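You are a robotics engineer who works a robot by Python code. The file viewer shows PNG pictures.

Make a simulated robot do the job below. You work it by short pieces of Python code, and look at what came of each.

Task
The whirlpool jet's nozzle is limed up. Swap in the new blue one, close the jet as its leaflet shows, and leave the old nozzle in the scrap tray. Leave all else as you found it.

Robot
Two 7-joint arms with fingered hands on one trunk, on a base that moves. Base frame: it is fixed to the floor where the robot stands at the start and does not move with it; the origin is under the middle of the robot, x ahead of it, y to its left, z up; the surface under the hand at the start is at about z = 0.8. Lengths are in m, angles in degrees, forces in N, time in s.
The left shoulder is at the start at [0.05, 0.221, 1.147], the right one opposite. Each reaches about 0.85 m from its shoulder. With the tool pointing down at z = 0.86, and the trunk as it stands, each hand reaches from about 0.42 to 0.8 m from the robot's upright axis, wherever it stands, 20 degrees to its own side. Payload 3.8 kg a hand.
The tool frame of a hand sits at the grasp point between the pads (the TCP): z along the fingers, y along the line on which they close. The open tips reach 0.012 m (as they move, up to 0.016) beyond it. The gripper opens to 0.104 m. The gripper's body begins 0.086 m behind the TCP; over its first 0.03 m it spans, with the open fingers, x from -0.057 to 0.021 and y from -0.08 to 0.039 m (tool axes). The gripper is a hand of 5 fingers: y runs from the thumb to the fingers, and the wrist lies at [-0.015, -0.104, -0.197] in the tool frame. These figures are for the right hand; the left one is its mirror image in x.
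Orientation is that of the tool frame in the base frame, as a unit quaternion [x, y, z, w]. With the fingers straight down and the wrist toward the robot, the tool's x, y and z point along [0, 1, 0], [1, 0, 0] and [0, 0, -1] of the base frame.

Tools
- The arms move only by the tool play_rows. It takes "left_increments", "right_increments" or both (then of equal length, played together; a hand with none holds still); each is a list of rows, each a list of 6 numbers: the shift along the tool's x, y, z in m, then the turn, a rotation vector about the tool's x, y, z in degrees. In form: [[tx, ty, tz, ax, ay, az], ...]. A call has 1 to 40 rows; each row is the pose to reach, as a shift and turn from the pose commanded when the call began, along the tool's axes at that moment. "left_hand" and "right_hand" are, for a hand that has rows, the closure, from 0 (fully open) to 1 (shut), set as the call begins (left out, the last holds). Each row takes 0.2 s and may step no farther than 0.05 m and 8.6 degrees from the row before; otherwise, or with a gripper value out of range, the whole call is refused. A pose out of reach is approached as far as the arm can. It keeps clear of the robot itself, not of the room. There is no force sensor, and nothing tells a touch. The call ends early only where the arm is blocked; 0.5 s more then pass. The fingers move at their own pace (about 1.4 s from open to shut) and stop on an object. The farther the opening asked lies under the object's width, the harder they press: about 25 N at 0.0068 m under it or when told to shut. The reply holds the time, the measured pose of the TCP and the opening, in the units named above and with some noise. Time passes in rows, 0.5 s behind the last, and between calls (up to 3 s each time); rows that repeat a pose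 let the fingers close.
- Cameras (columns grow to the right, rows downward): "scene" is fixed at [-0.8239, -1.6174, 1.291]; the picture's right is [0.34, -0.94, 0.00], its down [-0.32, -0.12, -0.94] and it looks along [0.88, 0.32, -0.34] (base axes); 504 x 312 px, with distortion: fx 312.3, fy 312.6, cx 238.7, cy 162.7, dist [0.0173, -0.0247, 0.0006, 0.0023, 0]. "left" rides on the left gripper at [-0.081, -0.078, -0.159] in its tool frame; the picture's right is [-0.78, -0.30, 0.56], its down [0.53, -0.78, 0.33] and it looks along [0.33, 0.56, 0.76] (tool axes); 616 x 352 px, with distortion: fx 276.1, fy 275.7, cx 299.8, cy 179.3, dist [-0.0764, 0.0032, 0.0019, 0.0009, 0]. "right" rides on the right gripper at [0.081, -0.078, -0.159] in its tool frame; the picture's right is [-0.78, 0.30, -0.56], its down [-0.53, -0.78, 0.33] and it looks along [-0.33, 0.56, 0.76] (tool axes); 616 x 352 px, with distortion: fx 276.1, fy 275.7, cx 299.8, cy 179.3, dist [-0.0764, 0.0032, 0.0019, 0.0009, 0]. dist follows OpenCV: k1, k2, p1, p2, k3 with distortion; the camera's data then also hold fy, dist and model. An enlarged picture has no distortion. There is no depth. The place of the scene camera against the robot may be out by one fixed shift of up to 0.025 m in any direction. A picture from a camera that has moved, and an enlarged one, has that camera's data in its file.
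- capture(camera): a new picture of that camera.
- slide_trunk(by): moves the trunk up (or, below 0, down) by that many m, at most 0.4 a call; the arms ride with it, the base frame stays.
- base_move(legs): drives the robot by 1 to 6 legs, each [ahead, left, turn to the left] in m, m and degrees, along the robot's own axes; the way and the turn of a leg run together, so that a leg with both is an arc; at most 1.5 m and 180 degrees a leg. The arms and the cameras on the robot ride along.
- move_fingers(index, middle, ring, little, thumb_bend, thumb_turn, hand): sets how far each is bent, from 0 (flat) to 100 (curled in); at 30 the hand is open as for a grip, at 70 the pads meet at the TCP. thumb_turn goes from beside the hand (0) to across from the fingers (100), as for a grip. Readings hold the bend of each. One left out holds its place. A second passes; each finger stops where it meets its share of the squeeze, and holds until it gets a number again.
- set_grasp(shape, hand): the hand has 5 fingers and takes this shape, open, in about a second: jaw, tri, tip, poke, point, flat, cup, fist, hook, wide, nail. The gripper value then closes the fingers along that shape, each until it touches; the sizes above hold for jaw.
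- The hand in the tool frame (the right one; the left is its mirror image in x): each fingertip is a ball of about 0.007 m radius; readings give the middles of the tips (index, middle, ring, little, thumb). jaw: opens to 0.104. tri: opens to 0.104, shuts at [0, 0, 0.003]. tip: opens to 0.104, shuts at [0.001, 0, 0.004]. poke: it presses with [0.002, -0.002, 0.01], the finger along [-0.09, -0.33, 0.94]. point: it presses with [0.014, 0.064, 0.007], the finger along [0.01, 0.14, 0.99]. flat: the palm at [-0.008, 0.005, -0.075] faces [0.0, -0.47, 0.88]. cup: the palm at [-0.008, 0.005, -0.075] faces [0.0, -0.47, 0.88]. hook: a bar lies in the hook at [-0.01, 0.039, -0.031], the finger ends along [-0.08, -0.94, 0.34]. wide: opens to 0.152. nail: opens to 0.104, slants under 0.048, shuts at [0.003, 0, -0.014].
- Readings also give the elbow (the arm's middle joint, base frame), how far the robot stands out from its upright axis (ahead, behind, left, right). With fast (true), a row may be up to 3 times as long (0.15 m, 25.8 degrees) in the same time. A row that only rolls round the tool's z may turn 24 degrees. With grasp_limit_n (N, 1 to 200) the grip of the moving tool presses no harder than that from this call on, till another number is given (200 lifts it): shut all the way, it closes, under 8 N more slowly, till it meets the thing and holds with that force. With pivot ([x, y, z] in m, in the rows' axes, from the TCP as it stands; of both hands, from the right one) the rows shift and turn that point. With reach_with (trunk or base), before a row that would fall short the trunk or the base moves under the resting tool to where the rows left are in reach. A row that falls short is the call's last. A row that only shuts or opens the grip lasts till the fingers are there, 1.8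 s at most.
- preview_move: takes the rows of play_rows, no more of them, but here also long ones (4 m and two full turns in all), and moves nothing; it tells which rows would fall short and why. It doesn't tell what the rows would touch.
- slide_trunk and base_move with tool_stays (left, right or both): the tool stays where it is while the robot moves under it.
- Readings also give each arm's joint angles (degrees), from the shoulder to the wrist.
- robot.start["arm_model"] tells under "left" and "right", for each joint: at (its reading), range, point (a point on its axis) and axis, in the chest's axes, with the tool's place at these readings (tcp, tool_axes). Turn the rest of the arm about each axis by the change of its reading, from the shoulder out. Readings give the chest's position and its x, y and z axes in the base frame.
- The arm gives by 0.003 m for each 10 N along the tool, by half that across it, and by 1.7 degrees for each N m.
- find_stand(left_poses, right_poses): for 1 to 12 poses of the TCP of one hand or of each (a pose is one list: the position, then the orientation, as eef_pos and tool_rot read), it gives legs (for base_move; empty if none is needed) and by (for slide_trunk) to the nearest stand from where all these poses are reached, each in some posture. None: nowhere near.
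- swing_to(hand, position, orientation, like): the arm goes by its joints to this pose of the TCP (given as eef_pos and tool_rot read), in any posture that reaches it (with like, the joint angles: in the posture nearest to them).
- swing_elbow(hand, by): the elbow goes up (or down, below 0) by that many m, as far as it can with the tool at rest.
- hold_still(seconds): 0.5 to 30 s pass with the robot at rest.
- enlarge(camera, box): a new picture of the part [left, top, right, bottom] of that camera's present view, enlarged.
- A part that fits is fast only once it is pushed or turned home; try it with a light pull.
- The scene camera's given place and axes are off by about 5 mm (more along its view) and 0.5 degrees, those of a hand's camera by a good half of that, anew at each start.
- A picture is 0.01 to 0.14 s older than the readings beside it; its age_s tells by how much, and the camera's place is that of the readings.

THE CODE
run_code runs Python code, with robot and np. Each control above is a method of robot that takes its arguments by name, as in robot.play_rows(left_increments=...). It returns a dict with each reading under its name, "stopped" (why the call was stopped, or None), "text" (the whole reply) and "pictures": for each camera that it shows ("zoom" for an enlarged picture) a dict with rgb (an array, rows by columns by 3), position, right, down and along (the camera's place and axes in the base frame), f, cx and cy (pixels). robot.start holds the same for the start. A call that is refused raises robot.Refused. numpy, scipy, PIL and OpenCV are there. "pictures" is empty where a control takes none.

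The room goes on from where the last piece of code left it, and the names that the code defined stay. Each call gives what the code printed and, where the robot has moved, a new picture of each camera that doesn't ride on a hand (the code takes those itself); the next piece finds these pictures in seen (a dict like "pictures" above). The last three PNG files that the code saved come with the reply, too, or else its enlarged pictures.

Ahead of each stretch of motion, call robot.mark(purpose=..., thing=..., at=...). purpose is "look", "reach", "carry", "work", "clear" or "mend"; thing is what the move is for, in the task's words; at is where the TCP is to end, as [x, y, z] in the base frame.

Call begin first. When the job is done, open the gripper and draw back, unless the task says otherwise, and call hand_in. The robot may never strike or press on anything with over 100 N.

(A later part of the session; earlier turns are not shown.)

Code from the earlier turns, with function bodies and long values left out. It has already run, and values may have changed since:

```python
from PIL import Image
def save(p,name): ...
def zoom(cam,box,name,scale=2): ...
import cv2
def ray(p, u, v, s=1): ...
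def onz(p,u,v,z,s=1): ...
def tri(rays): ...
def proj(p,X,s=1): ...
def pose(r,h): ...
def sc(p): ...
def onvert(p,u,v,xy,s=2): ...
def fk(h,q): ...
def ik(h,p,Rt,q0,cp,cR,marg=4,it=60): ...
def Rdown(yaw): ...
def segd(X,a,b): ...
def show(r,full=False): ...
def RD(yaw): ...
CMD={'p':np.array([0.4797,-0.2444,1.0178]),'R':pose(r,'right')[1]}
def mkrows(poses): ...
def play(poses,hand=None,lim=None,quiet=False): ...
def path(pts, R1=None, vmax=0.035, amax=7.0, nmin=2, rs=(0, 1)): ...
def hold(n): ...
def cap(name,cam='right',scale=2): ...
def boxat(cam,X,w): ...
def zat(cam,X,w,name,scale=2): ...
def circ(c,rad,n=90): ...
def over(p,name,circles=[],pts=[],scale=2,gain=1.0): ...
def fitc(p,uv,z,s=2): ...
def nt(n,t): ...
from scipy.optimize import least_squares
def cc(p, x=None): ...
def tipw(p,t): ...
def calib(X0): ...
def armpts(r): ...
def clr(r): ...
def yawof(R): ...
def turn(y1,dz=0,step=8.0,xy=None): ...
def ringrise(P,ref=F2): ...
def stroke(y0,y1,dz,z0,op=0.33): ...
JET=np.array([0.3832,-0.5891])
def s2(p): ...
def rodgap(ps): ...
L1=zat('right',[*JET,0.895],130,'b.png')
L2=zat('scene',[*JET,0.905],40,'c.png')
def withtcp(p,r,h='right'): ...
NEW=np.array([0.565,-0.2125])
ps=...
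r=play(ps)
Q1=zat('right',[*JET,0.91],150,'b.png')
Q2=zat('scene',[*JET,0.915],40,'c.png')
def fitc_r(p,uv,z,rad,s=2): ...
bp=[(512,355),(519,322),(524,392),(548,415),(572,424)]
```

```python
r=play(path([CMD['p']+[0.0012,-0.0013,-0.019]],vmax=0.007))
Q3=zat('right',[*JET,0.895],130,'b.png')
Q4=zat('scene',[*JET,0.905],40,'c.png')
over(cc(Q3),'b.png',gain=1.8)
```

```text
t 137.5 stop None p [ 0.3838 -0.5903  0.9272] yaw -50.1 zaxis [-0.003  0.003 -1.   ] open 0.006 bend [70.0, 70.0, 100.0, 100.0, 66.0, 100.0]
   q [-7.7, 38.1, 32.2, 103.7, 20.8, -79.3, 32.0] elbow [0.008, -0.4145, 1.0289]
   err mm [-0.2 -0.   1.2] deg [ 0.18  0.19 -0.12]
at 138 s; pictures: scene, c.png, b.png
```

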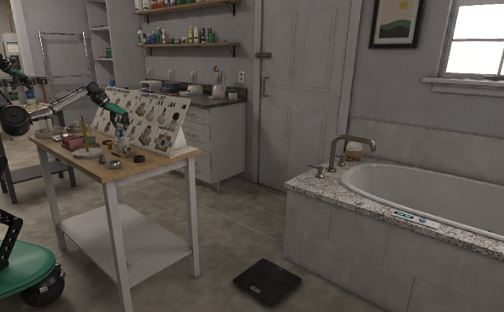

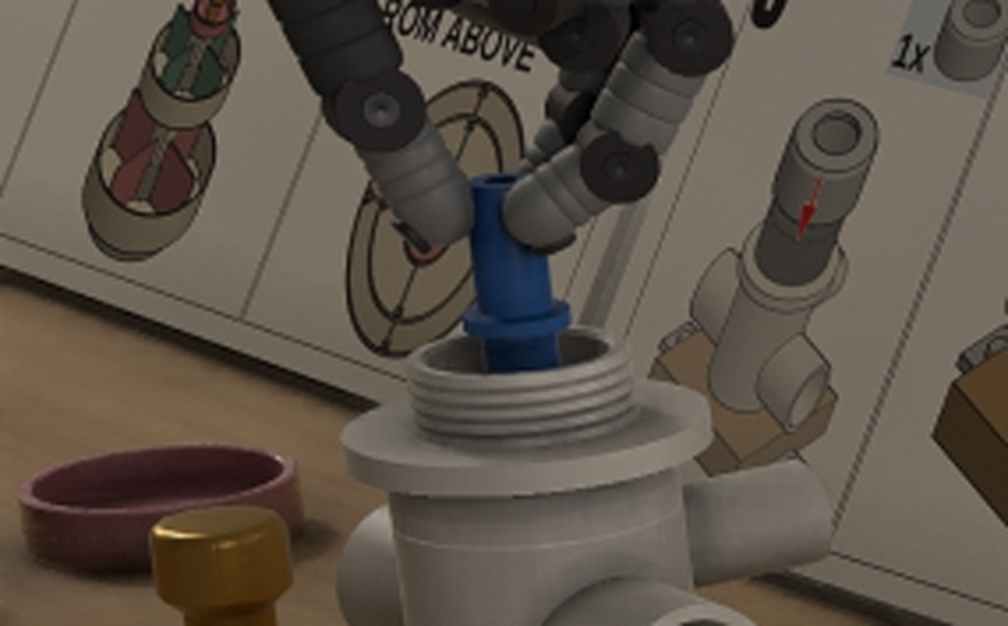

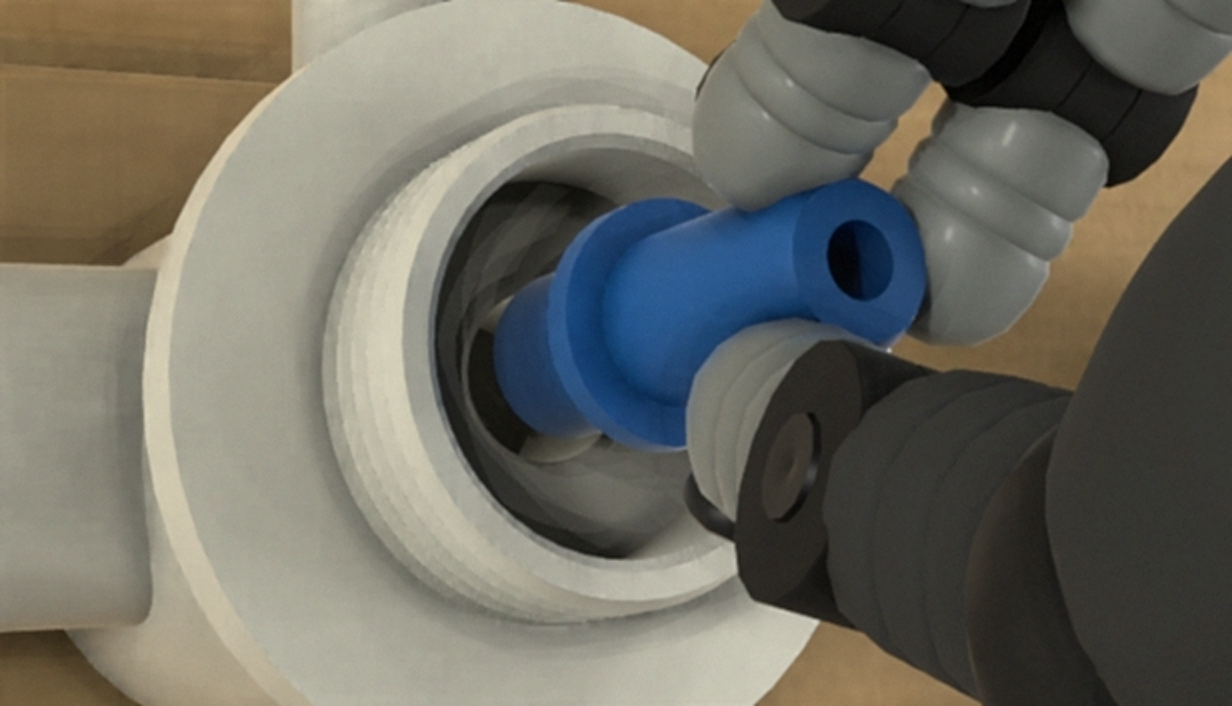

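```python
bp=[(494,355),(503,314),(505,395),(533,427),(565,438)]
print('bot',fitc(cc(Q3),bp,0.8821))
print('bore',fitc(cc(Q3),[(468,380),(476,335),(495,306),(480,420),(510,452),(548,463),(585,451)],0.8775))
print('rim',fitc(cc(Q3),[(435,330),(595,147),(620,560),(480,205),(480,480),(690,165),(700,540)],0.892))
for nm,(u,v) in dict(top=(499,180),flange=(517,318),sock=(520,351)).items(): print(nm,onvert(s2(Q4),u,v,JET))
```

```text
bot (array([ 0.3841, -0.5897]), np.float64(0.006917758508670984), np.float64(2.845368938713972e-05))
bore (array([ 0.3832, -0.5896]), np.float64(0.00744069948188723), np.float64(8.16072894635686e-05))
rim (array([ 0.3833, -0.5894]), np.float64(0.017013711674627844), np.float64(0.00023818575088887378))
top [ 0.3833 -0.5893  0.927 ]
flange [ 0.3833 -0.5892  0.8994]
sock [ 0.3831 -0.589   0.8928]
at 138 s; pictures: none, as the robot has not moved
```

```python
robot.mark(purpose='work',thing="new blue nozzle",at=[*JET,0.906])
p0=CMD['p'].copy()
r=play(path([p0+[-0.0007,0.0001,-0.003],p0+[-0.0007,0.0001,-0.011]],vmax=0.003)); show(r,True)
Q5=zat('right',[*JET,0.895],130,'b.png')
Q6=zat('scene',[*JET,0.905],40,'c.png')
over(cc(Q5),'b.png',gain=1.8)
```

```text
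t 138.9 stop None p [ 0.3827 -0.5905  0.9157] yaw -50.1 zaxis [-0.003  0.001 -1.   ] open 0.006 bend [70.0, 70.0, 100.0, 100.0, 66.0, 100.0]
   q [-8.1, 37.3, 31.8, 103.0, 20.1, -77.7, 32.0] elbow [0.0054, -0.4071, 1.0291]
   err mm [-0.6 -0.3  0.7] deg [ 0.07  0.15 -0.12]
t 138.9 stop None p [ 0.3827 -0.5905  0.9157] yaw -50.1 zaxis [-0.003  0.001 -1.   ] open 0.006 bend [70.0, 70.0, 100.0, 100.0, 66.0, 100.0]
   q [-8.1, 37.3, 31.8, 103.0, 20.1, -77.7, 32.0] elbow [0.0054, -0.4071, 1.0291]
   tips [[0.0079, 0.0081, 0.0025], [-0.008, 0.006, 0.003], [-0.0266, -0.0039, -0.0648], [-0.0365, -0.0058, -0.0702], [-0.0009, -0.0134, 0.0022]] chest [-0.0153, 0.0, 1.2533]
at 139 s; pictures: scene, c.png, b.png
```

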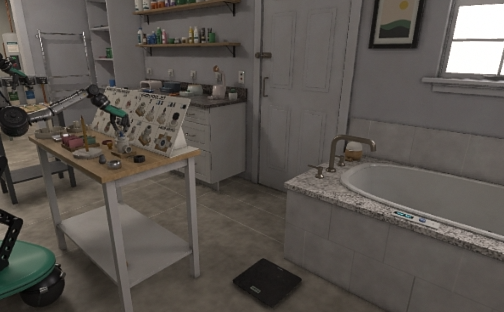

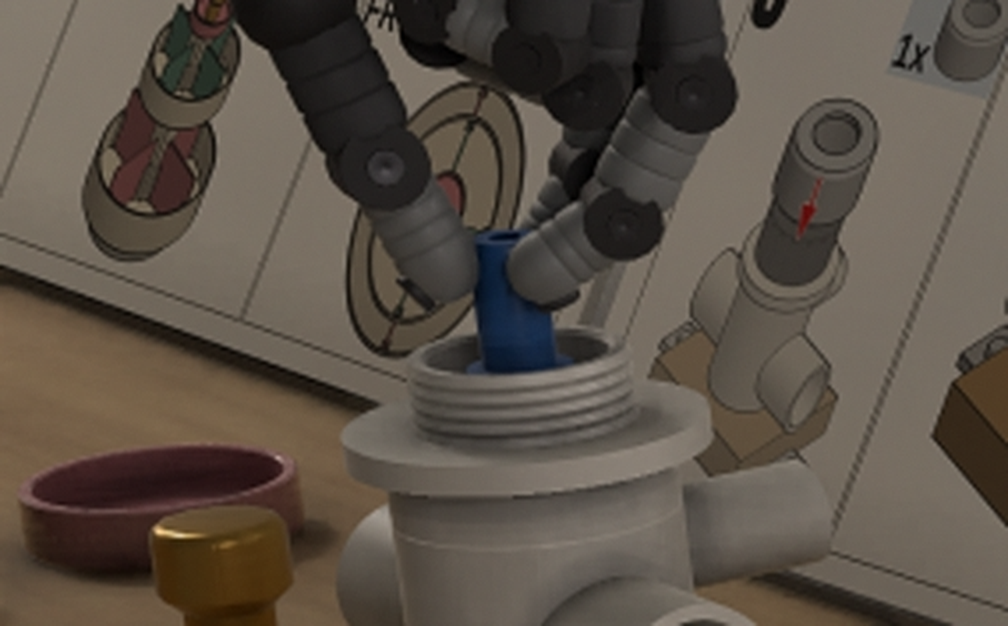

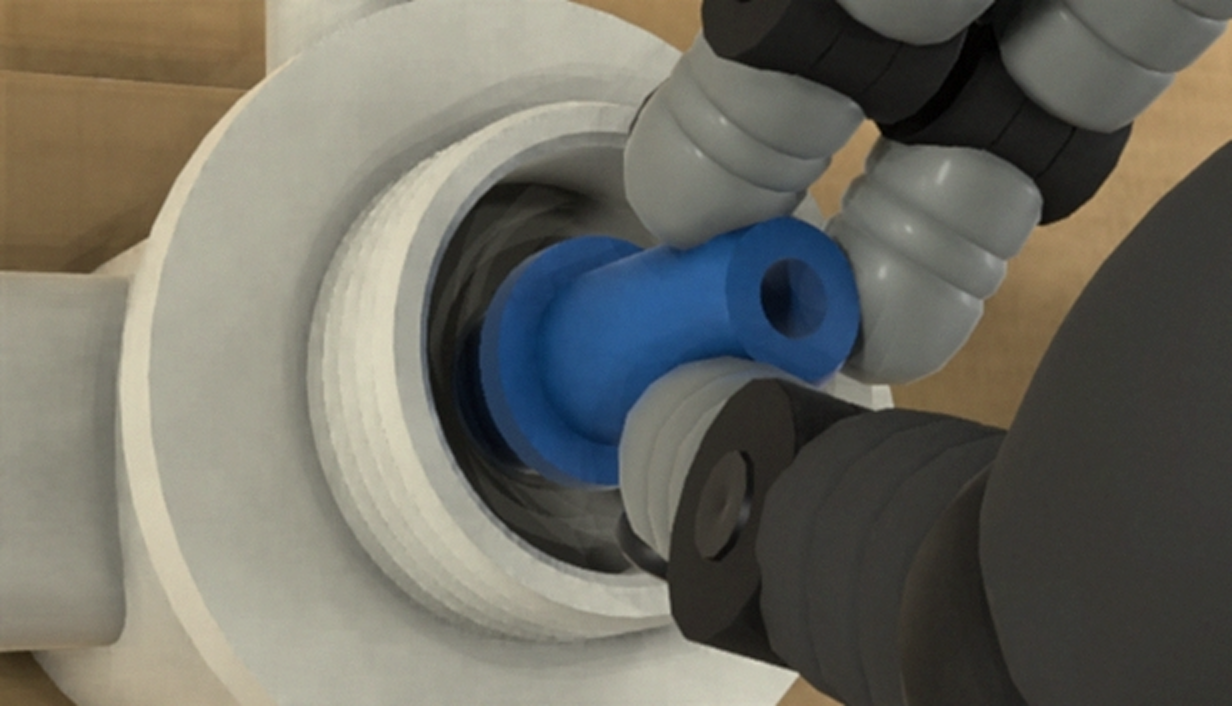

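```python
p0=CMD['p'].copy()
r=play(path([(p0[0],p0[1],0.9040)],vmax=0.003)+[(np.array([p0[0],p0[1],0.9040]),CMD['R'])],lim=22); show(r,True)
Q7=zat('right',[*JET,0.895],130,'b.png')
Q8=zat('scene',[*JET,0.905],40,'c.png')
over(cc(Q7),'b.png',gain=1.8)
```

```text
t 140.6 stop None p [ 0.3831 -0.5864  0.9074] yaw -49.9 zaxis [ 0.001  0.004 -1.   ] open 0.0036 bend [70.0, 73.0, 100.0, 100.0, 67.0, 100.0]
   q [-8.3, 36.6, 31.2, 102.3, 19.6, -76.3, 32.1] elbow [0.0032, -0.4085, 1.0235]
   err mm [-0.2  3.8  3.4] deg [ 0.25 -0.03  0.13]
t 140.6 stop None p [ 0.3831 -0.5864  0.9074] yaw -49.9 zaxis [ 0.001  0.004 -1.   ] open 0.0036 bend [70.0, 73.0, 100.0, 100.0, 67.0, 100.0]
   q [-8.3, 36.6, 31.2, 102.3, 19.6, -76.3, 32.1] elbow [0.0032, -0.4085, 1.0235]
   tips [[0.0098, 0.0059, 0.0026], [-0.0119, -0.0017, 0.0001], [-0.0266, -0.0039, -0.0648], [-0.0365, -0.0058, -0.0702], [-0.0027, -0.0083, 0.0009]] chest [-0.0169, 0.002, 1.2533]
at 141 s; pictures: scene, c.png, b.png
```

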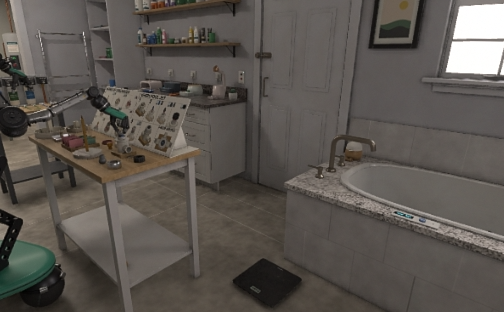

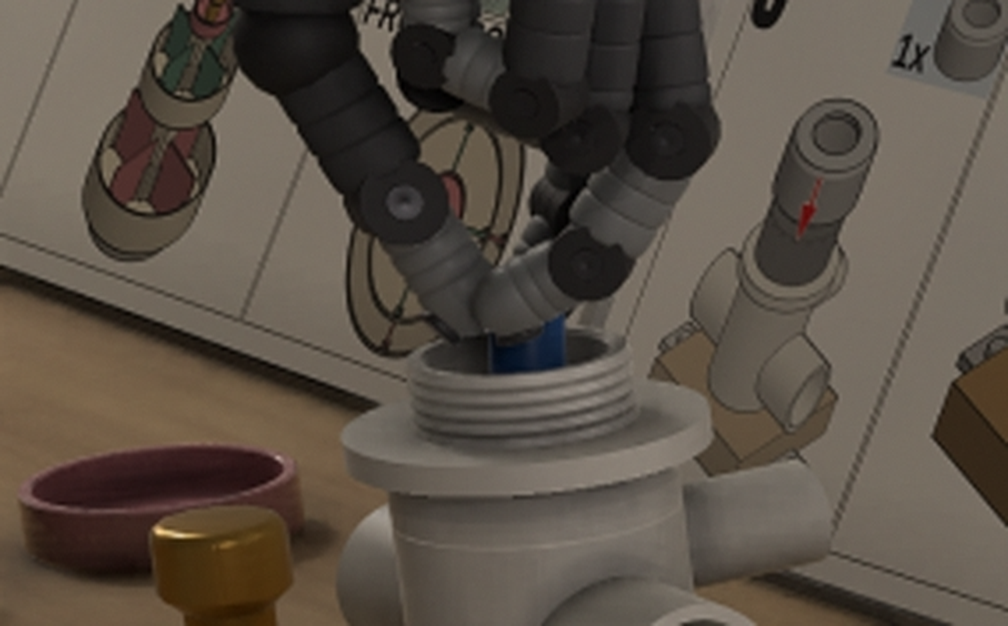

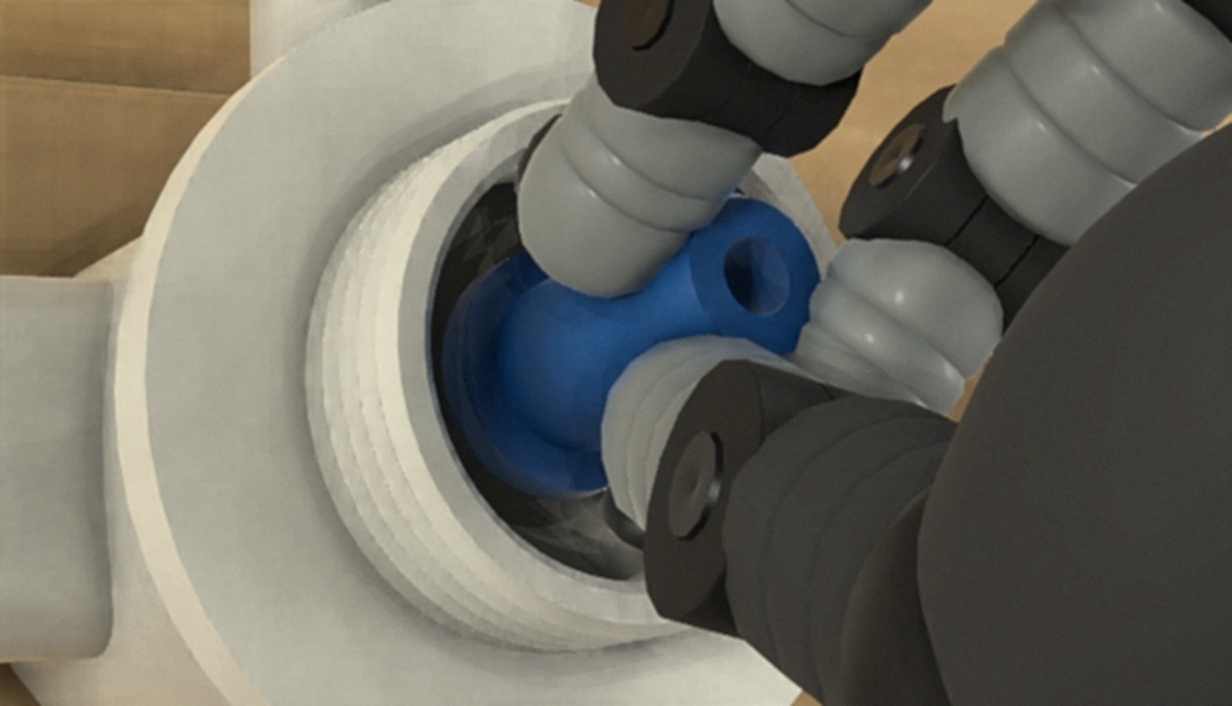

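```python
robot.mark(purpose='clear',thing="new blue nozzle",at=[*JET,0.92])
p0=CMD['p'].copy()
r=play([(np.array([p0[0],p0[1]+0.001,0.907]),CMD['R'])]*4,hand=0.68,lim=12); show(r,True)
R1=zat('right',[*JET,0.895],130,'b.png')
R2=zat('scene',[*JET,0.905],40,'c.png')
over(cc(R1),'b.png',gain=1.8)
```

```text
t 142.0 stop None p [ 0.3844 -0.5897  0.9076] yaw -50.0 zaxis [-0.003  0.003 -1.   ] open 0.0358 bend [57.0, 57.0, 95.0, 96.0, 55.0, 100.0]
   q [-8.3, 36.7, 31.3, 102.3, 19.5, -76.5, 32.1] elbow [0.0033, -0.4083, 1.0288]
   err mm [ 1.1 -0.5  0.6] deg [ 0.18  0.19 -0.01]
t 142.0 stop None p [ 0.3844 -0.5897  0.9076] yaw -50.0 zaxis [-0.003  0.003 -1.   ] open 0.0358 bend [57.0, 57.0, 95.0, 96.0, 55.0, 100.0]
   q [-8.3, 36.7, 31.3, 102.3, 19.5, -76.5, 32.1] elbow [0.0033, -0.4083, 1.0288]
   tips [[0.0076, 0.0244, 0.0046], [-0.009, 0.0233, 0.0045], [-0.0252, -0.0076, -0.0549], [-0.0351, -0.0079, -0.0621], [-0.0008, -0.0253, 0.0028]] chest [-0.0169, -0.0007, 1.255]
at 142 s; pictures: scene, c.png, b.png
```

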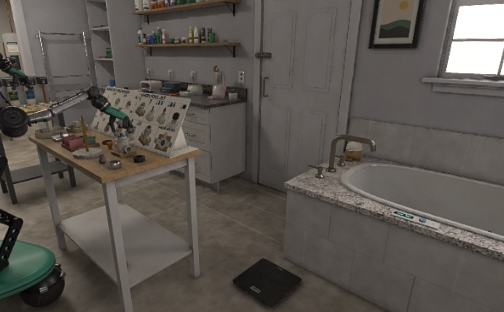

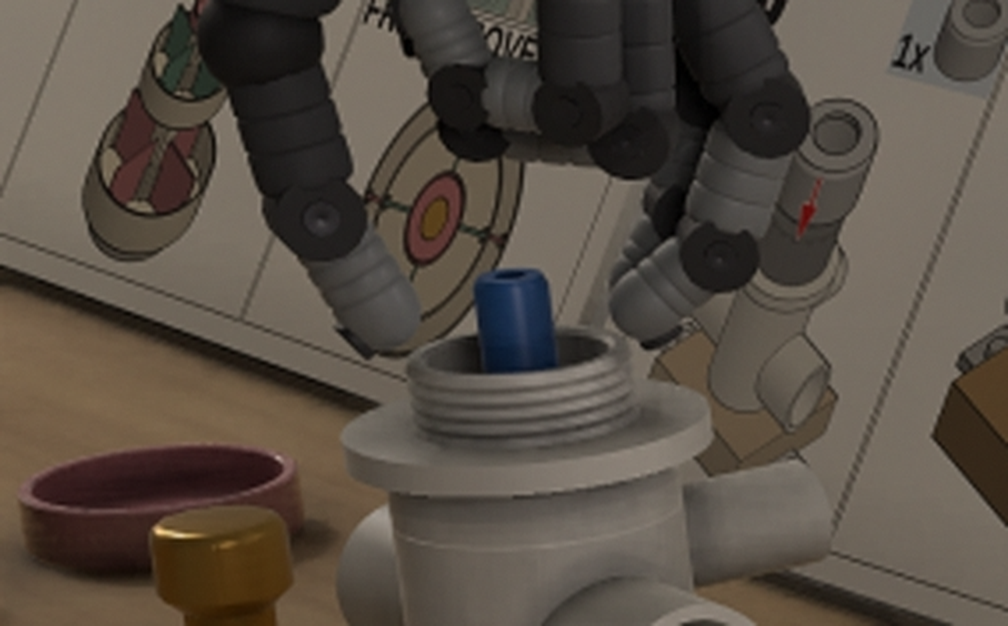

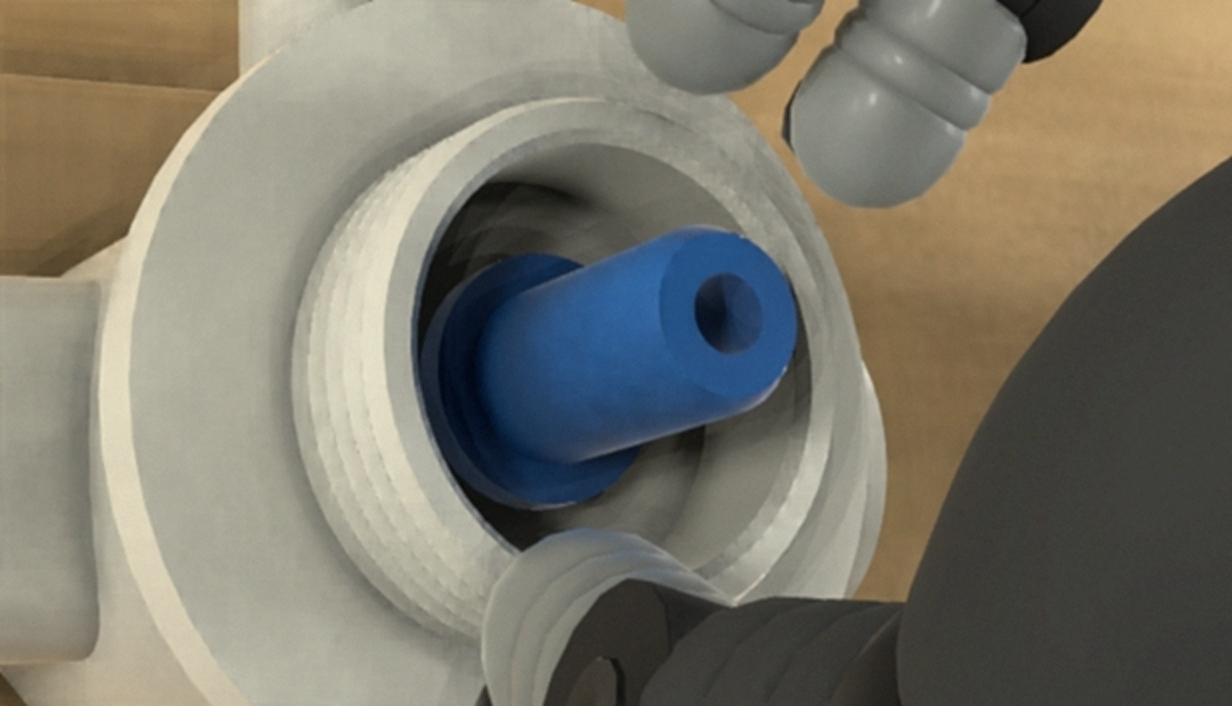

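```python
def side(ps,box,name,k=6,gain=1.6):
    ims=[cv2.resize(np.clip(p['rgb'][box[1]:box[3],box[0]:box[2]]*gain,0,255).astype(np.uint8),None,fx=k,fy=k,interpolation=cv2.INTER_CUBIC) for p in ps]
    im=np.concatenate(ims,1).copy()
    for y in range(0,im.shape[0],60): im[y,::4]=(255,0,0)
    Image.fromarray(im).save(name)
side([L2,R2],[215,120,300,200],'a.png')
print('new top',onz(cc(R1),728,313,0.9077,2),fitc(cc(R1),[(695,310),(725,273),(762,316),(731,353)],0.9077))
print('rim',fitc(cc(R1),[(419,330),(590,143),(812,385),(465,200),(465,490),(720,195),(775,520)],0.892))
print('old top',onz(cc(L1),706,335,0.9077,2))
print('rim',fitc(cc(L1),[(430,350),(585,169),(798,385),(620,571),(490,213),(480,505),(730,230),(740,520)],0.892))
```

```text
new top [ 0.3835 -0.5892  0.9077] (array([ 0.3835, -0.5893]), np.float64(0.0029028698486987404), np.float64(3.7522505294583855e-06))
rim (array([ 0.3825, -0.5896]), np.float64(0.017485822437533122), np.float64(0.00035970904072497173))
old top [ 0.3825 -0.5881  0.9077]
rim (array([ 0.3825, -0.5886]), np.float64(0.017295763797762227), np.float64(0.0006178544735276313))
at 142 s; pictures: a.png
```

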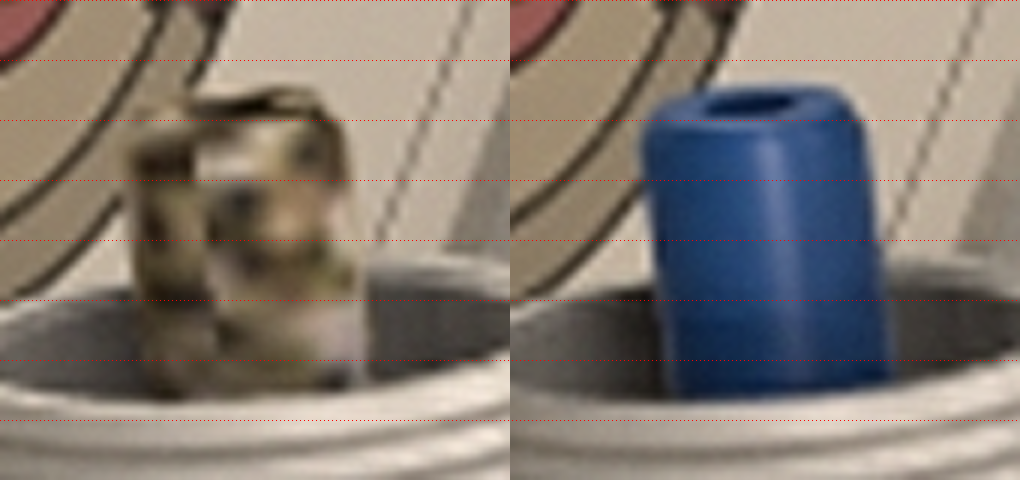

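```python
robot.mark(purpose='work',thing="new blue nozzle",at=[*JET,0.909])
r=play(hold(1),hand=1.0,lim=3); show(r,True)
R3=zat('scene',[*JET,0.905],40,'a.png'); R3h=zat('right',[*JET,0.895],130,'r3.png')
r=play(path([CMD['p']+[0,0,0.0025]],vmax=0.0015)); show(r,True)
R4=zat('scene',[*JET,0.905],40,'b.png'); R4h=zat('right',[*JET,0.895],130,'r4.png')
side([R2,R3,R4],[215,110,300,200],'a.png',k=5)
over(cc(R3h),'b.png',gain=1.8); over(cc(R4h),'c.png',gain=1.8)
```

```text
t 143.7 stop None p [ 0.3843 -0.5896  0.9078] yaw -50.0 zaxis [-0.003  0.003 -1.   ] open 0.0057 bend [67.0, 70.0, 96.0, 97.0, 65.0, 100.0]
   q [-8.3, 36.7, 31.3, 102.3, 19.5, -76.5, 32.1] elbow [0.0033, -0.4083, 1.0288]
   err mm [ 1.  -0.4  0.8] deg [ 0.18  0.19 -0.01]
t 143.7 stop None p [ 0.3843 -0.5896  0.9078] yaw -50.0 zaxis [-0.003  0.003 -1.   ] open 0.0057 bend [67.0, 70.0, 96.0, 97.0, 65.0, 100.0]
   q [-8.3, 36.7, 31.3, 102.3, 19.5, -76.5, 32.1] elbow [0.0033, -0.4083, 1.0288]
   tips [[0.0087, 0.0089, 0.004], [-0.0084, 0.0065, 0.0044], [-0.0253, -0.0075, -0.0579], [-0.0355, -0.0079, -0.0625], [-0.0001, -0.0144, 0.0027]] chest [-0.017, -0.0005, 1.255]
t 144.5 stop None p [ 0.3842 -0.59    0.9086] yaw -50.0 zaxis [-0.003  0.003 -1.   ] open 0.0063 bend [67.0, 70.0, 98.0, 99.0, 65.0, 100.0]
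   q [-8.8, 37.6, 31.2, 102.6, 20.2, -76.7, 32.8] elbow [0.0026, -0.412, 1.0299]
   err mm [ 0.9 -0.8 -0.9] deg [ 0.18  0.19 -0.01]
t 144.5 stop None p [ 0.3842 -0.59    0.9086] yaw -50.0 zaxis [-0.003  0.003 -1.   ] open 0.0063 bend [67.0, 70.0, 98.0, 99.0, 65.0, 100.0]
   q [-8.8, 37.6, 31.2, 102.6, 20.2, -76.7, 32.8] elbow [0.0026, -0.412, 1.0299]
   tips [[0.0078, 0.0092, 0.0042], [-0.0082, 0.0072, 0.0037], [-0.0249, -0.0061, -0.06], [-0.038, -0.0065, -0.0664], [0.0007, -0.0144, 0.0031]] chest [-0.0159, -0.0011, 1.2538]
at 144 s; pictures: scene, a.png, b.png, c.png
```

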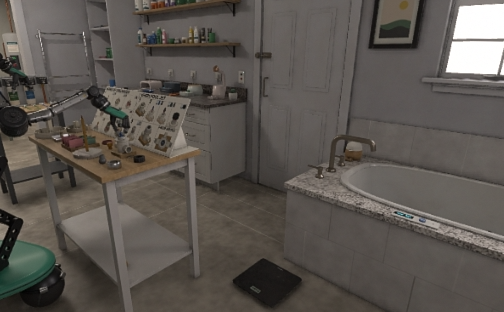

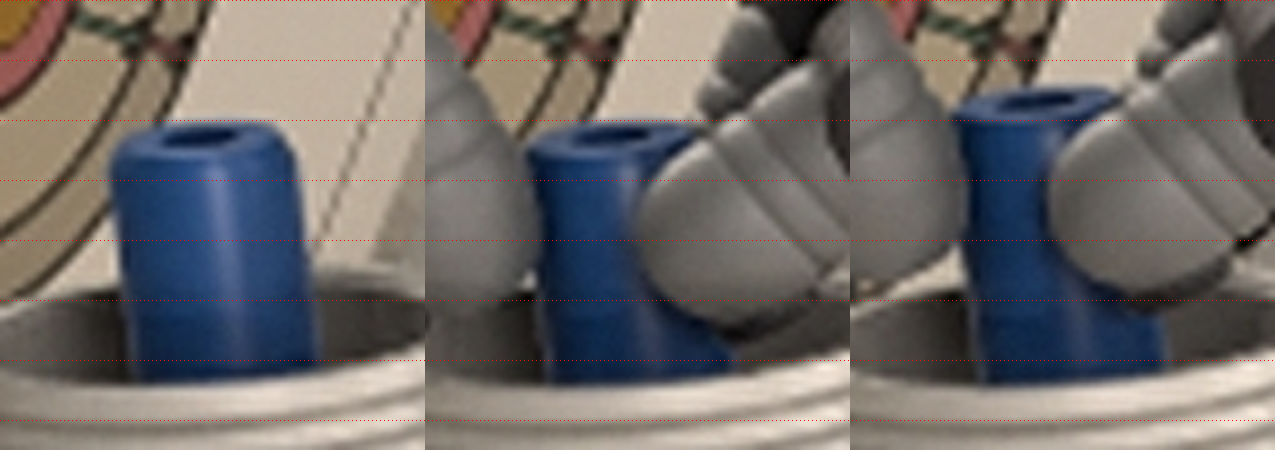

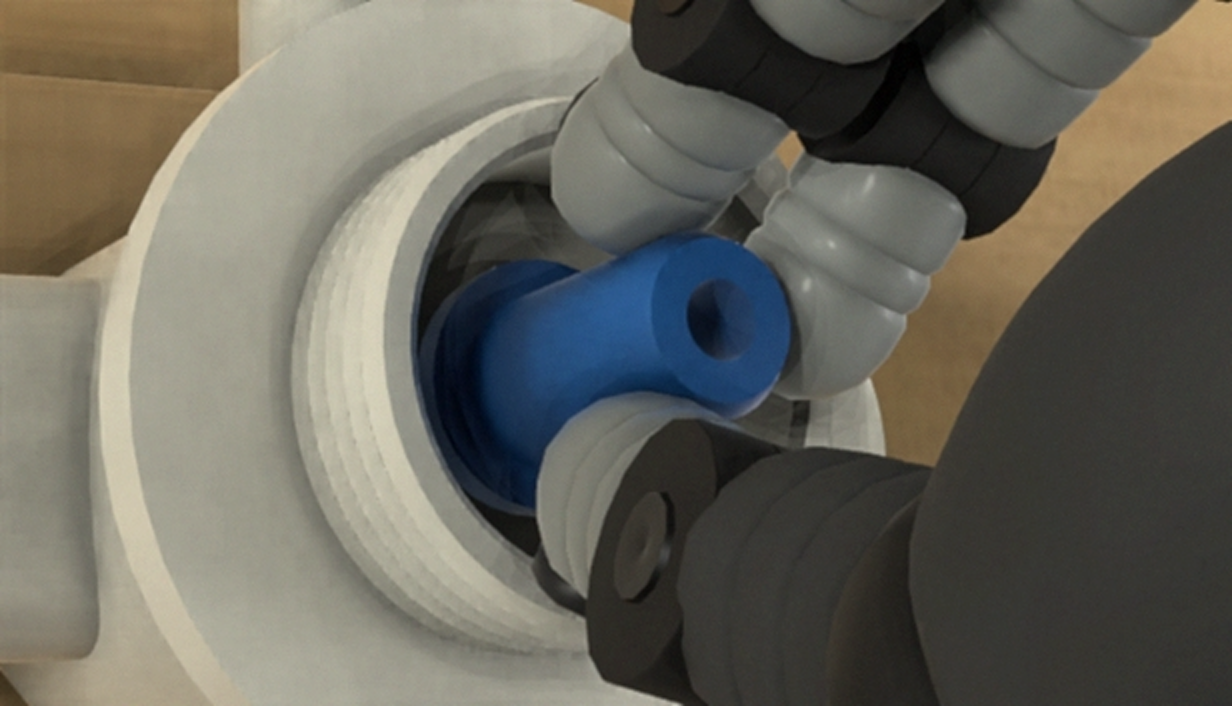

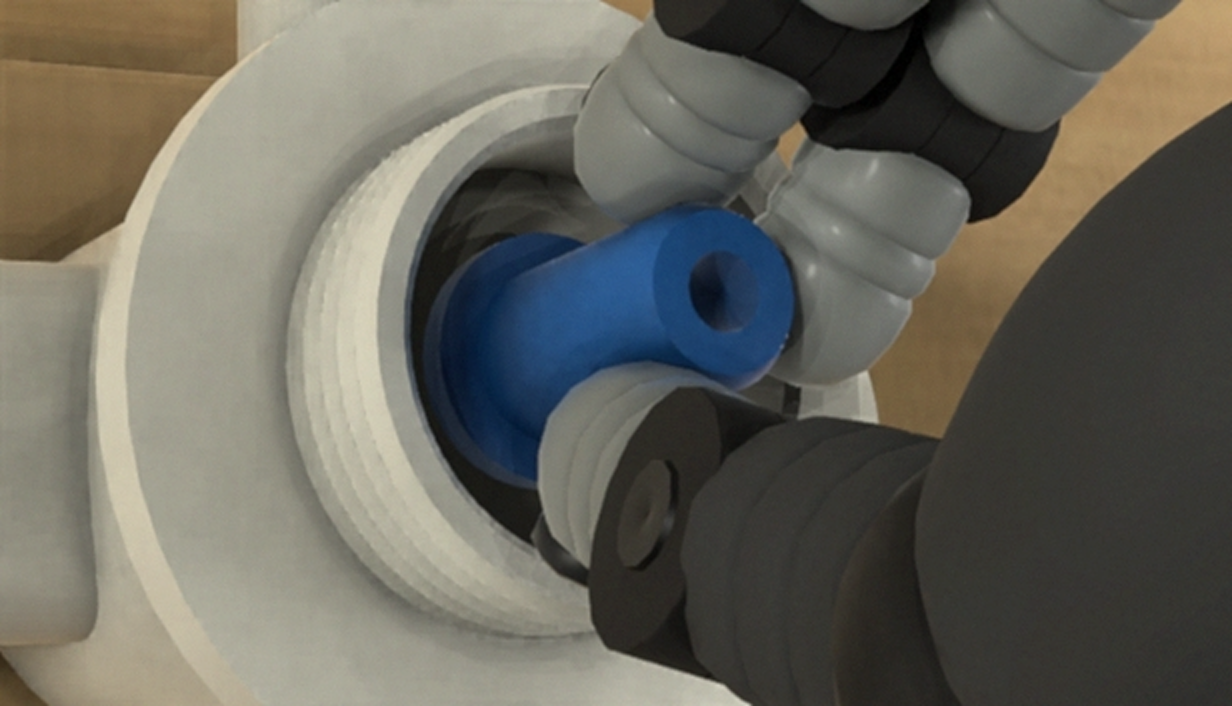

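```python
r=play(path([CMD['p']+[-0.0004,0,-0.0035]],vmax=0.002))
R5=zat('scene',[*JET,0.905],40,'a.png')
r=play(hold(1),hand=0.68,quiet=True)
R6=zat('scene',[*JET,0.905],40,'a.png')
robot.mark(purpose='reach',thing="new blue nozzle",at=[*JET,0.918])
PK=np.r_[JET,0]-RD(-50).apply([0.002,-0.002,0])
r=play(path([(PK[0],PK[1],0.934)],vmax=0.012))
r=robot.set_grasp(shape='poke',hand='right'); show(r,True)
R7=zat('scene',[*JET,0.905],40,'b.png'); R8=zat('right',[*JET,0.91],150,'c.png')
side([R2,R5,R6],[215,110,300,200],'a.png',k=5)
```

```text
t 145.1 stop None p [ 0.3827 -0.5895  0.9055] yaw -50.0 zaxis [-0.003  0.003 -1.   ] open 0.0063 bend [68.0, 70.0, 98.0, 100.0, 66.0, 100.0]
   q [-8.9, 37.3, 31.1, 102.4, 20.0, -76.3, 32.9] elbow [0.0039, -0.4119, 1.0283]
   err mm [-0.2 -0.3 -0.5] deg [ 0.18  0.19 -0.01]
t 147.9 stop None p [ 0.3843 -0.5931  0.9337] yaw -50.0 zaxis [-0.003  0.003 -1.   ] open 0.0328 bend [58.0, 57.0, 95.0, 96.0, 58.0, 100.0]
   q [-7.8, 39.1, 32.7, 104.0, 21.7, -80.0, 32.1] elbow [0.008, -0.4175, 1.0329]
   err mm [ 1.3 -1.2 -0.3] deg [ 0.18  0.19 -0.01]
t 149.5 stop None p [ 0.3842 -0.593   0.9335] yaw -50.0 zaxis [-0.003  0.003 -1.   ] open 0.0 bend [66.0, 92.0, 93.0, 92.0, 100.0, 94.0]
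   q [-7.8, 39.1, 32.7, 104.0, 21.7, -80.0, 32.2] elbow [0.008, -0.4175, 1.0329]
   tips [[0.0024, 0.0063, 0.0041], [-0.0088, -0.0022, -0.045], [-0.0257, -0.007, -0.0517], [-0.0395, -0.0086, -0.0556], [0.0107, 0.0001, -0.0389]] chest [-0.0159, -0.001, 1.2538]
at 149 s; pictures: scene, b.png, c.png, a.png
```

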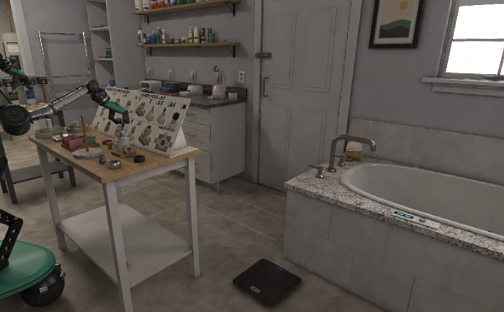

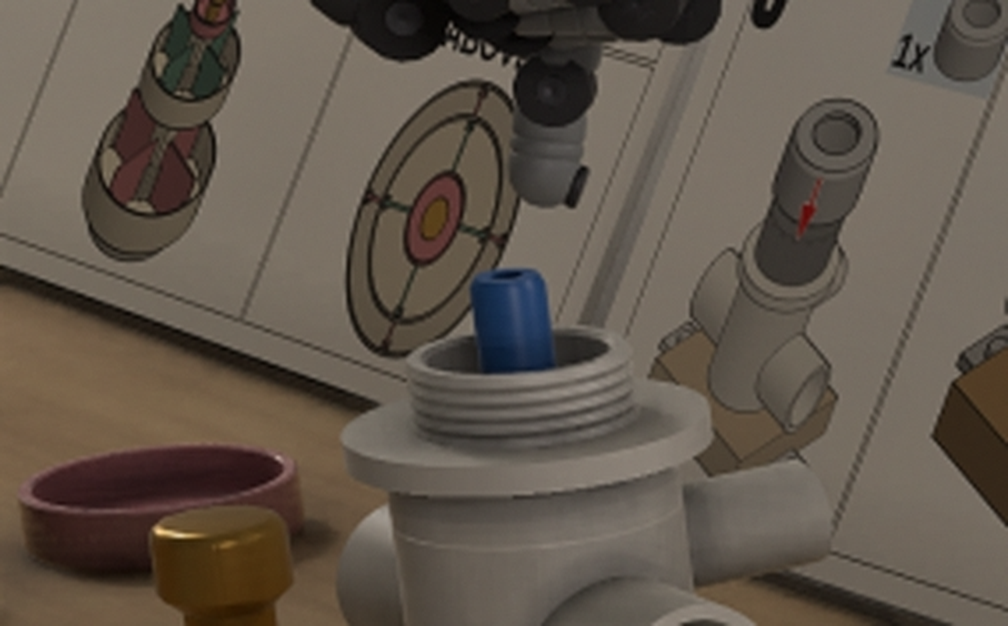

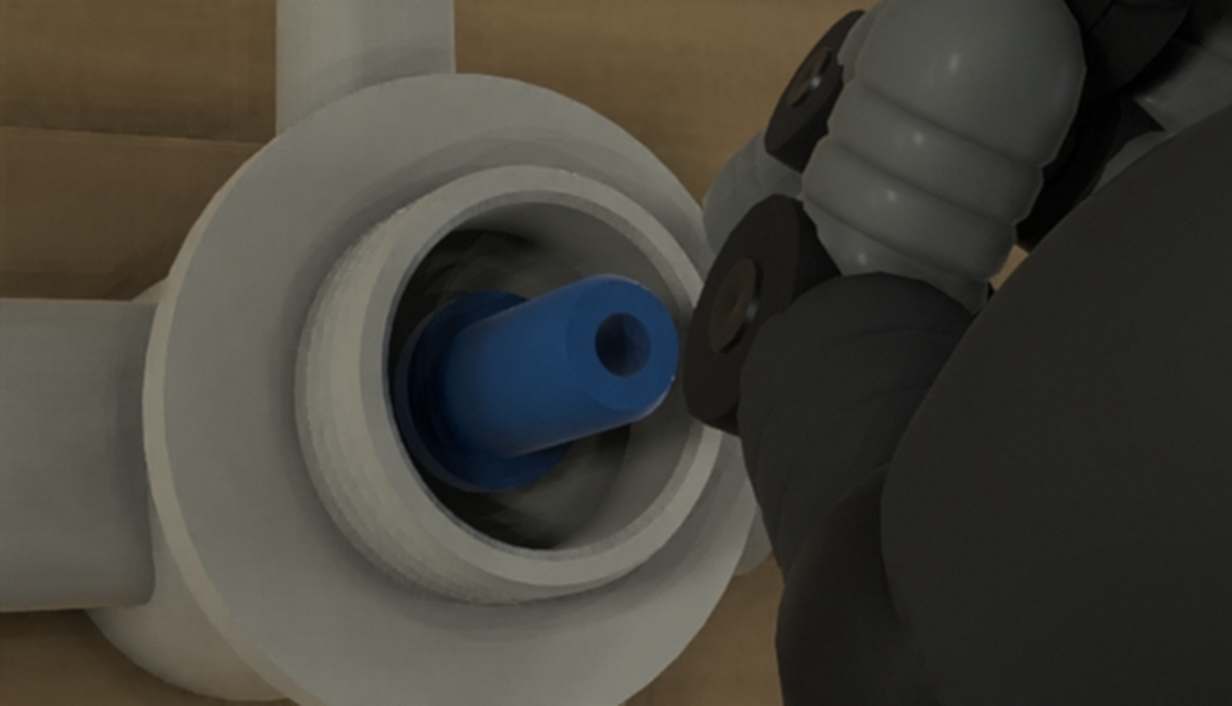

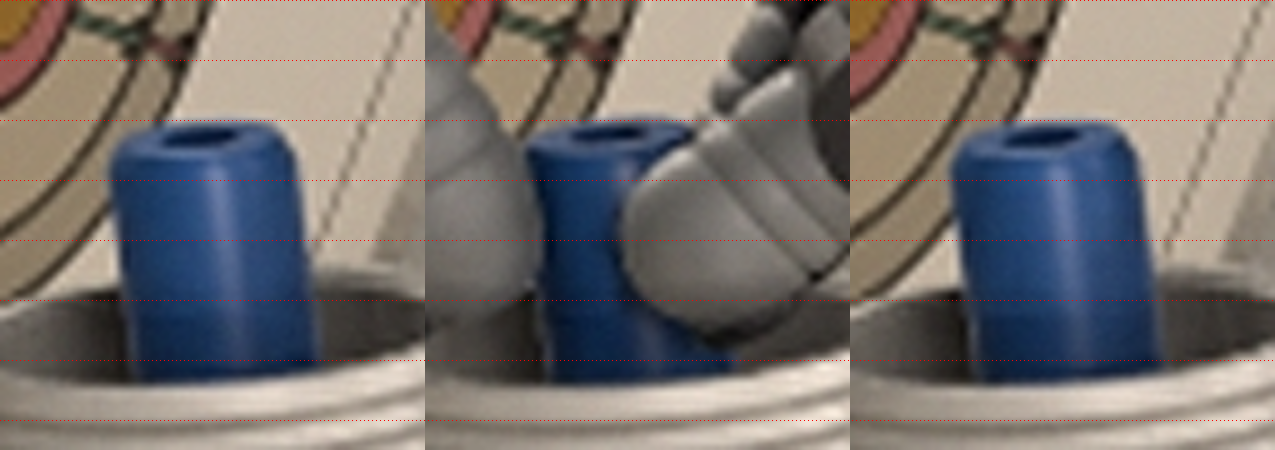

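```python
rr=robot.capture(camera='scene'); print(rr['text'])
R9=zat('scene',[*JET,0.905],40,'b.png')
pv=robot.preview_move(right_increments=[[0,0,0.001,0,0,0]]); print(pv['text'])
```

```text
taken
every row is in reach
right fingertips at the last pose, as now bent (base frame): [[0.388, -0.595, 0.929], [0.374, -0.596, 0.979], [0.359, -0.603, 0.986], [0.347, -0.61, 0.99], [0.391, -0.585, 0.973]]
at 149 s; pictures: scene, b.png
```

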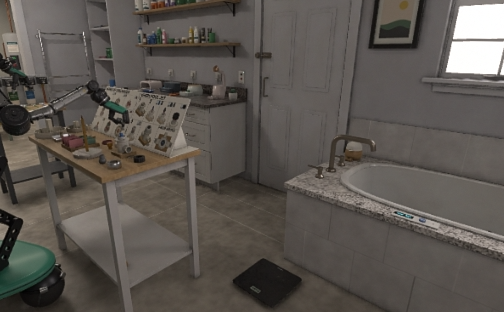

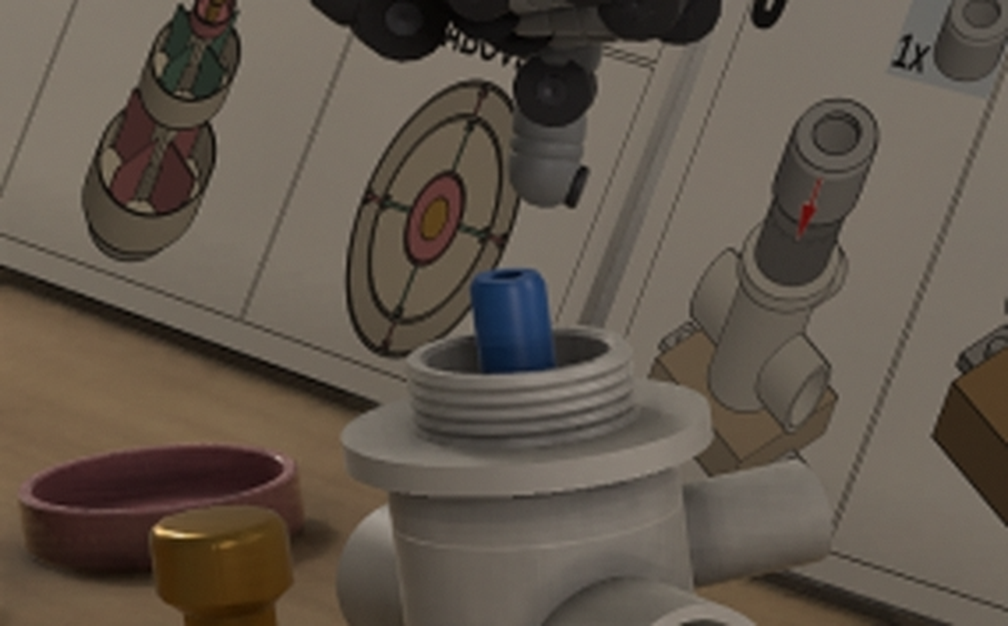

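```python
sh=RD(-50).apply([-0.0005,-0.009,0])
r=play(path([CMD['p']+sh+[0,0,-0.011]],vmax=0.006),lim=200); show(r,True)
R9=zat('scene',[*JET,0.905],40,'b.png'); R10=zat('right',[*JET,0.91],150,'c.png')
```

```text
t 150.6 stop None p [ 0.3778 -0.5863  0.9238] yaw -50.0 zaxis [-0.003  0.003 -1.   ] open 0.0 bend [71.0, 93.0, 95.0, 96.0, 100.0, 100.0]
   q [-9.6, 37.5, 33.0, 105.5, 20.9, -79.2, 32.5] elbow [-0.0009, -0.4123, 1.03]
   err mm [ 1.  -1.   0.8] deg [ 0.18  0.19 -0.01]
t 150.6 stop None p [ 0.3778 -0.5863  0.9238] yaw -50.0 zaxis [-0.003  0.003 -1.   ] open 0.0 bend [71.0, 93.0, 95.0, 96.0, 100.0, 100.0]
   q [-9.6, 37.5, 33.0, 105.5, 20.9, -79.2, 32.5] elbow [-0.0009, -0.4123, 1.03]
   tips [[0.0018, 0.0, 0.0025], [-0.0079, -0.0048, -0.0474], [-0.0252, -0.0074, -0.0544], [-0.0372, -0.0079, -0.0622], [0.0062, -0.0032, -0.0414]] chest [-0.0159, -0.001, 1.2538]
at 151 s; pictures: scene, b.png, c.png
```

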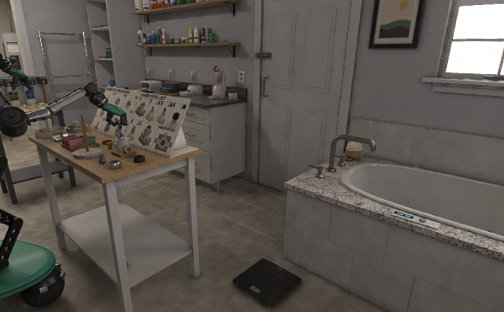

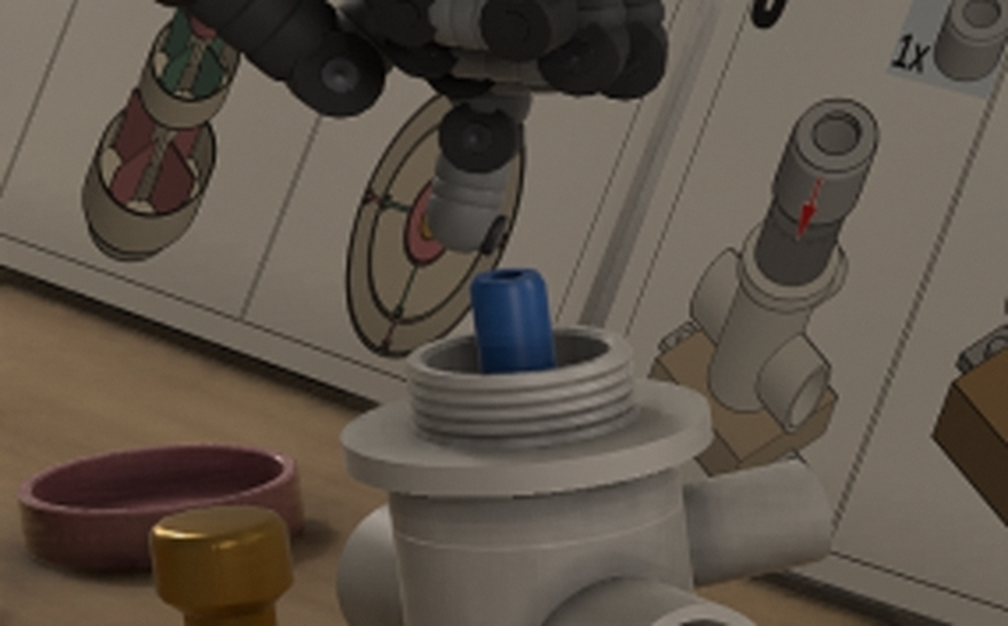

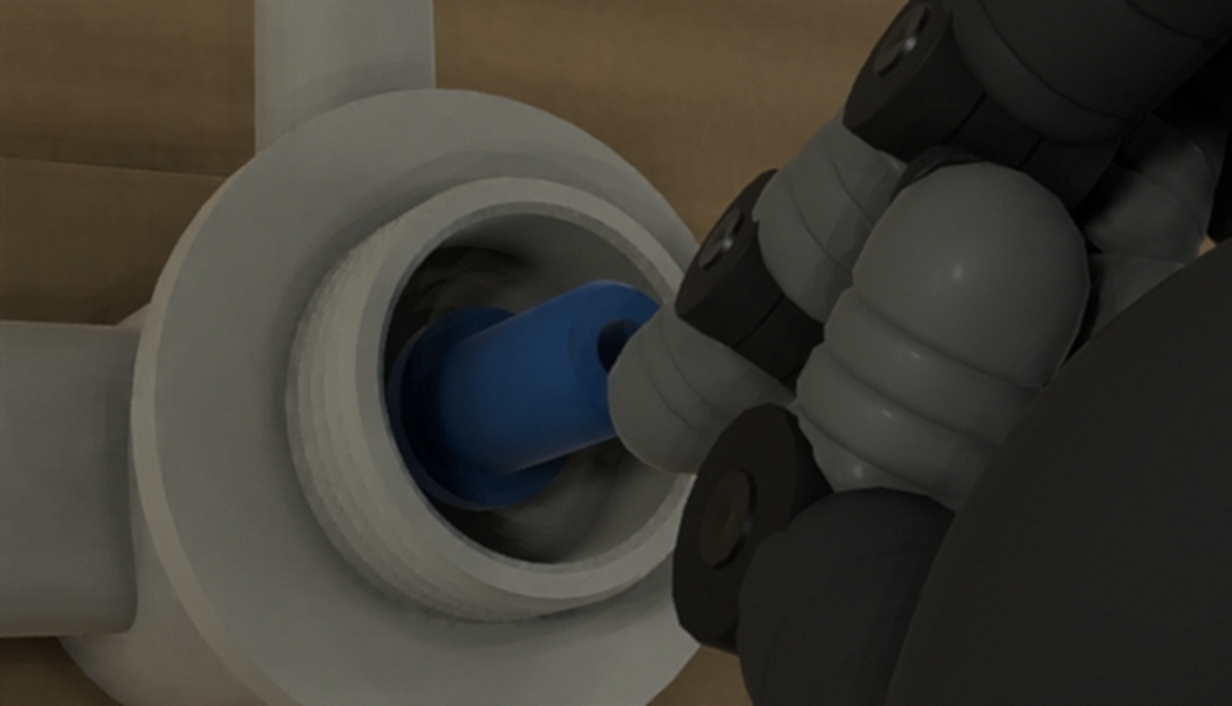

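```python
robot.mark(purpose='work',thing="new blue nozzle",at=[*JET,0.913])
p0=CMD['p']+RD(-50).apply([0.0,0.0078,0])
r=play(path([p0+[0,0,-0.002],p0+[0,0,-0.0105]],vmax=0.004)+[(p0+[0,0,-0.0105],CMD['R'])]); show(r,True)
R11=zat('scene',[*JET,0.905],40,'b.png'); R12=zat('right',[*JET,0.91],150,'c.png')
```

```text
t 152.1 stop None p [ 0.3826 -0.5914  0.919 ] yaw -50.0 zaxis [ 0.003 -0.003 -1.   ] open 0.0 bend [71.0, 93.0, 95.0, 96.0, 100.0, 100.0]
   q [-8.6, 37.7, 32.3, 103.1, 20.6, -77.3, 32.1] elbow [0.0045, -0.4112, 1.0299]
   err mm [ 0.8 -0.1  6.5] deg [-0.18 -0.19 -0.01]
t 152.1 stop None p [ 0.3826 -0.5914  0.919 ] yaw -50.0 zaxis [ 0.003 -0.003 -1.   ] open 0.0 bend [71.0, 93.0, 95.0, 96.0, 100.0, 100.0]
   q [-8.6, 37.7, 32.3, 103.1, 20.6, -77.3, 32.1] elbow [0.0045, -0.4112, 1.0299]
   tips [[0.0031, -0.0008, 0.0028], [-0.0079, -0.0048, -0.0474], [-0.0252, -0.0074, -0.0544], [-0.0372, -0.0079, -0.0622], [0.0062, -0.0032, -0.0414]] chest [-0.0166, 0.0008, 1.2538]
at 152 s; pictures: scene, b.png, c.png
```

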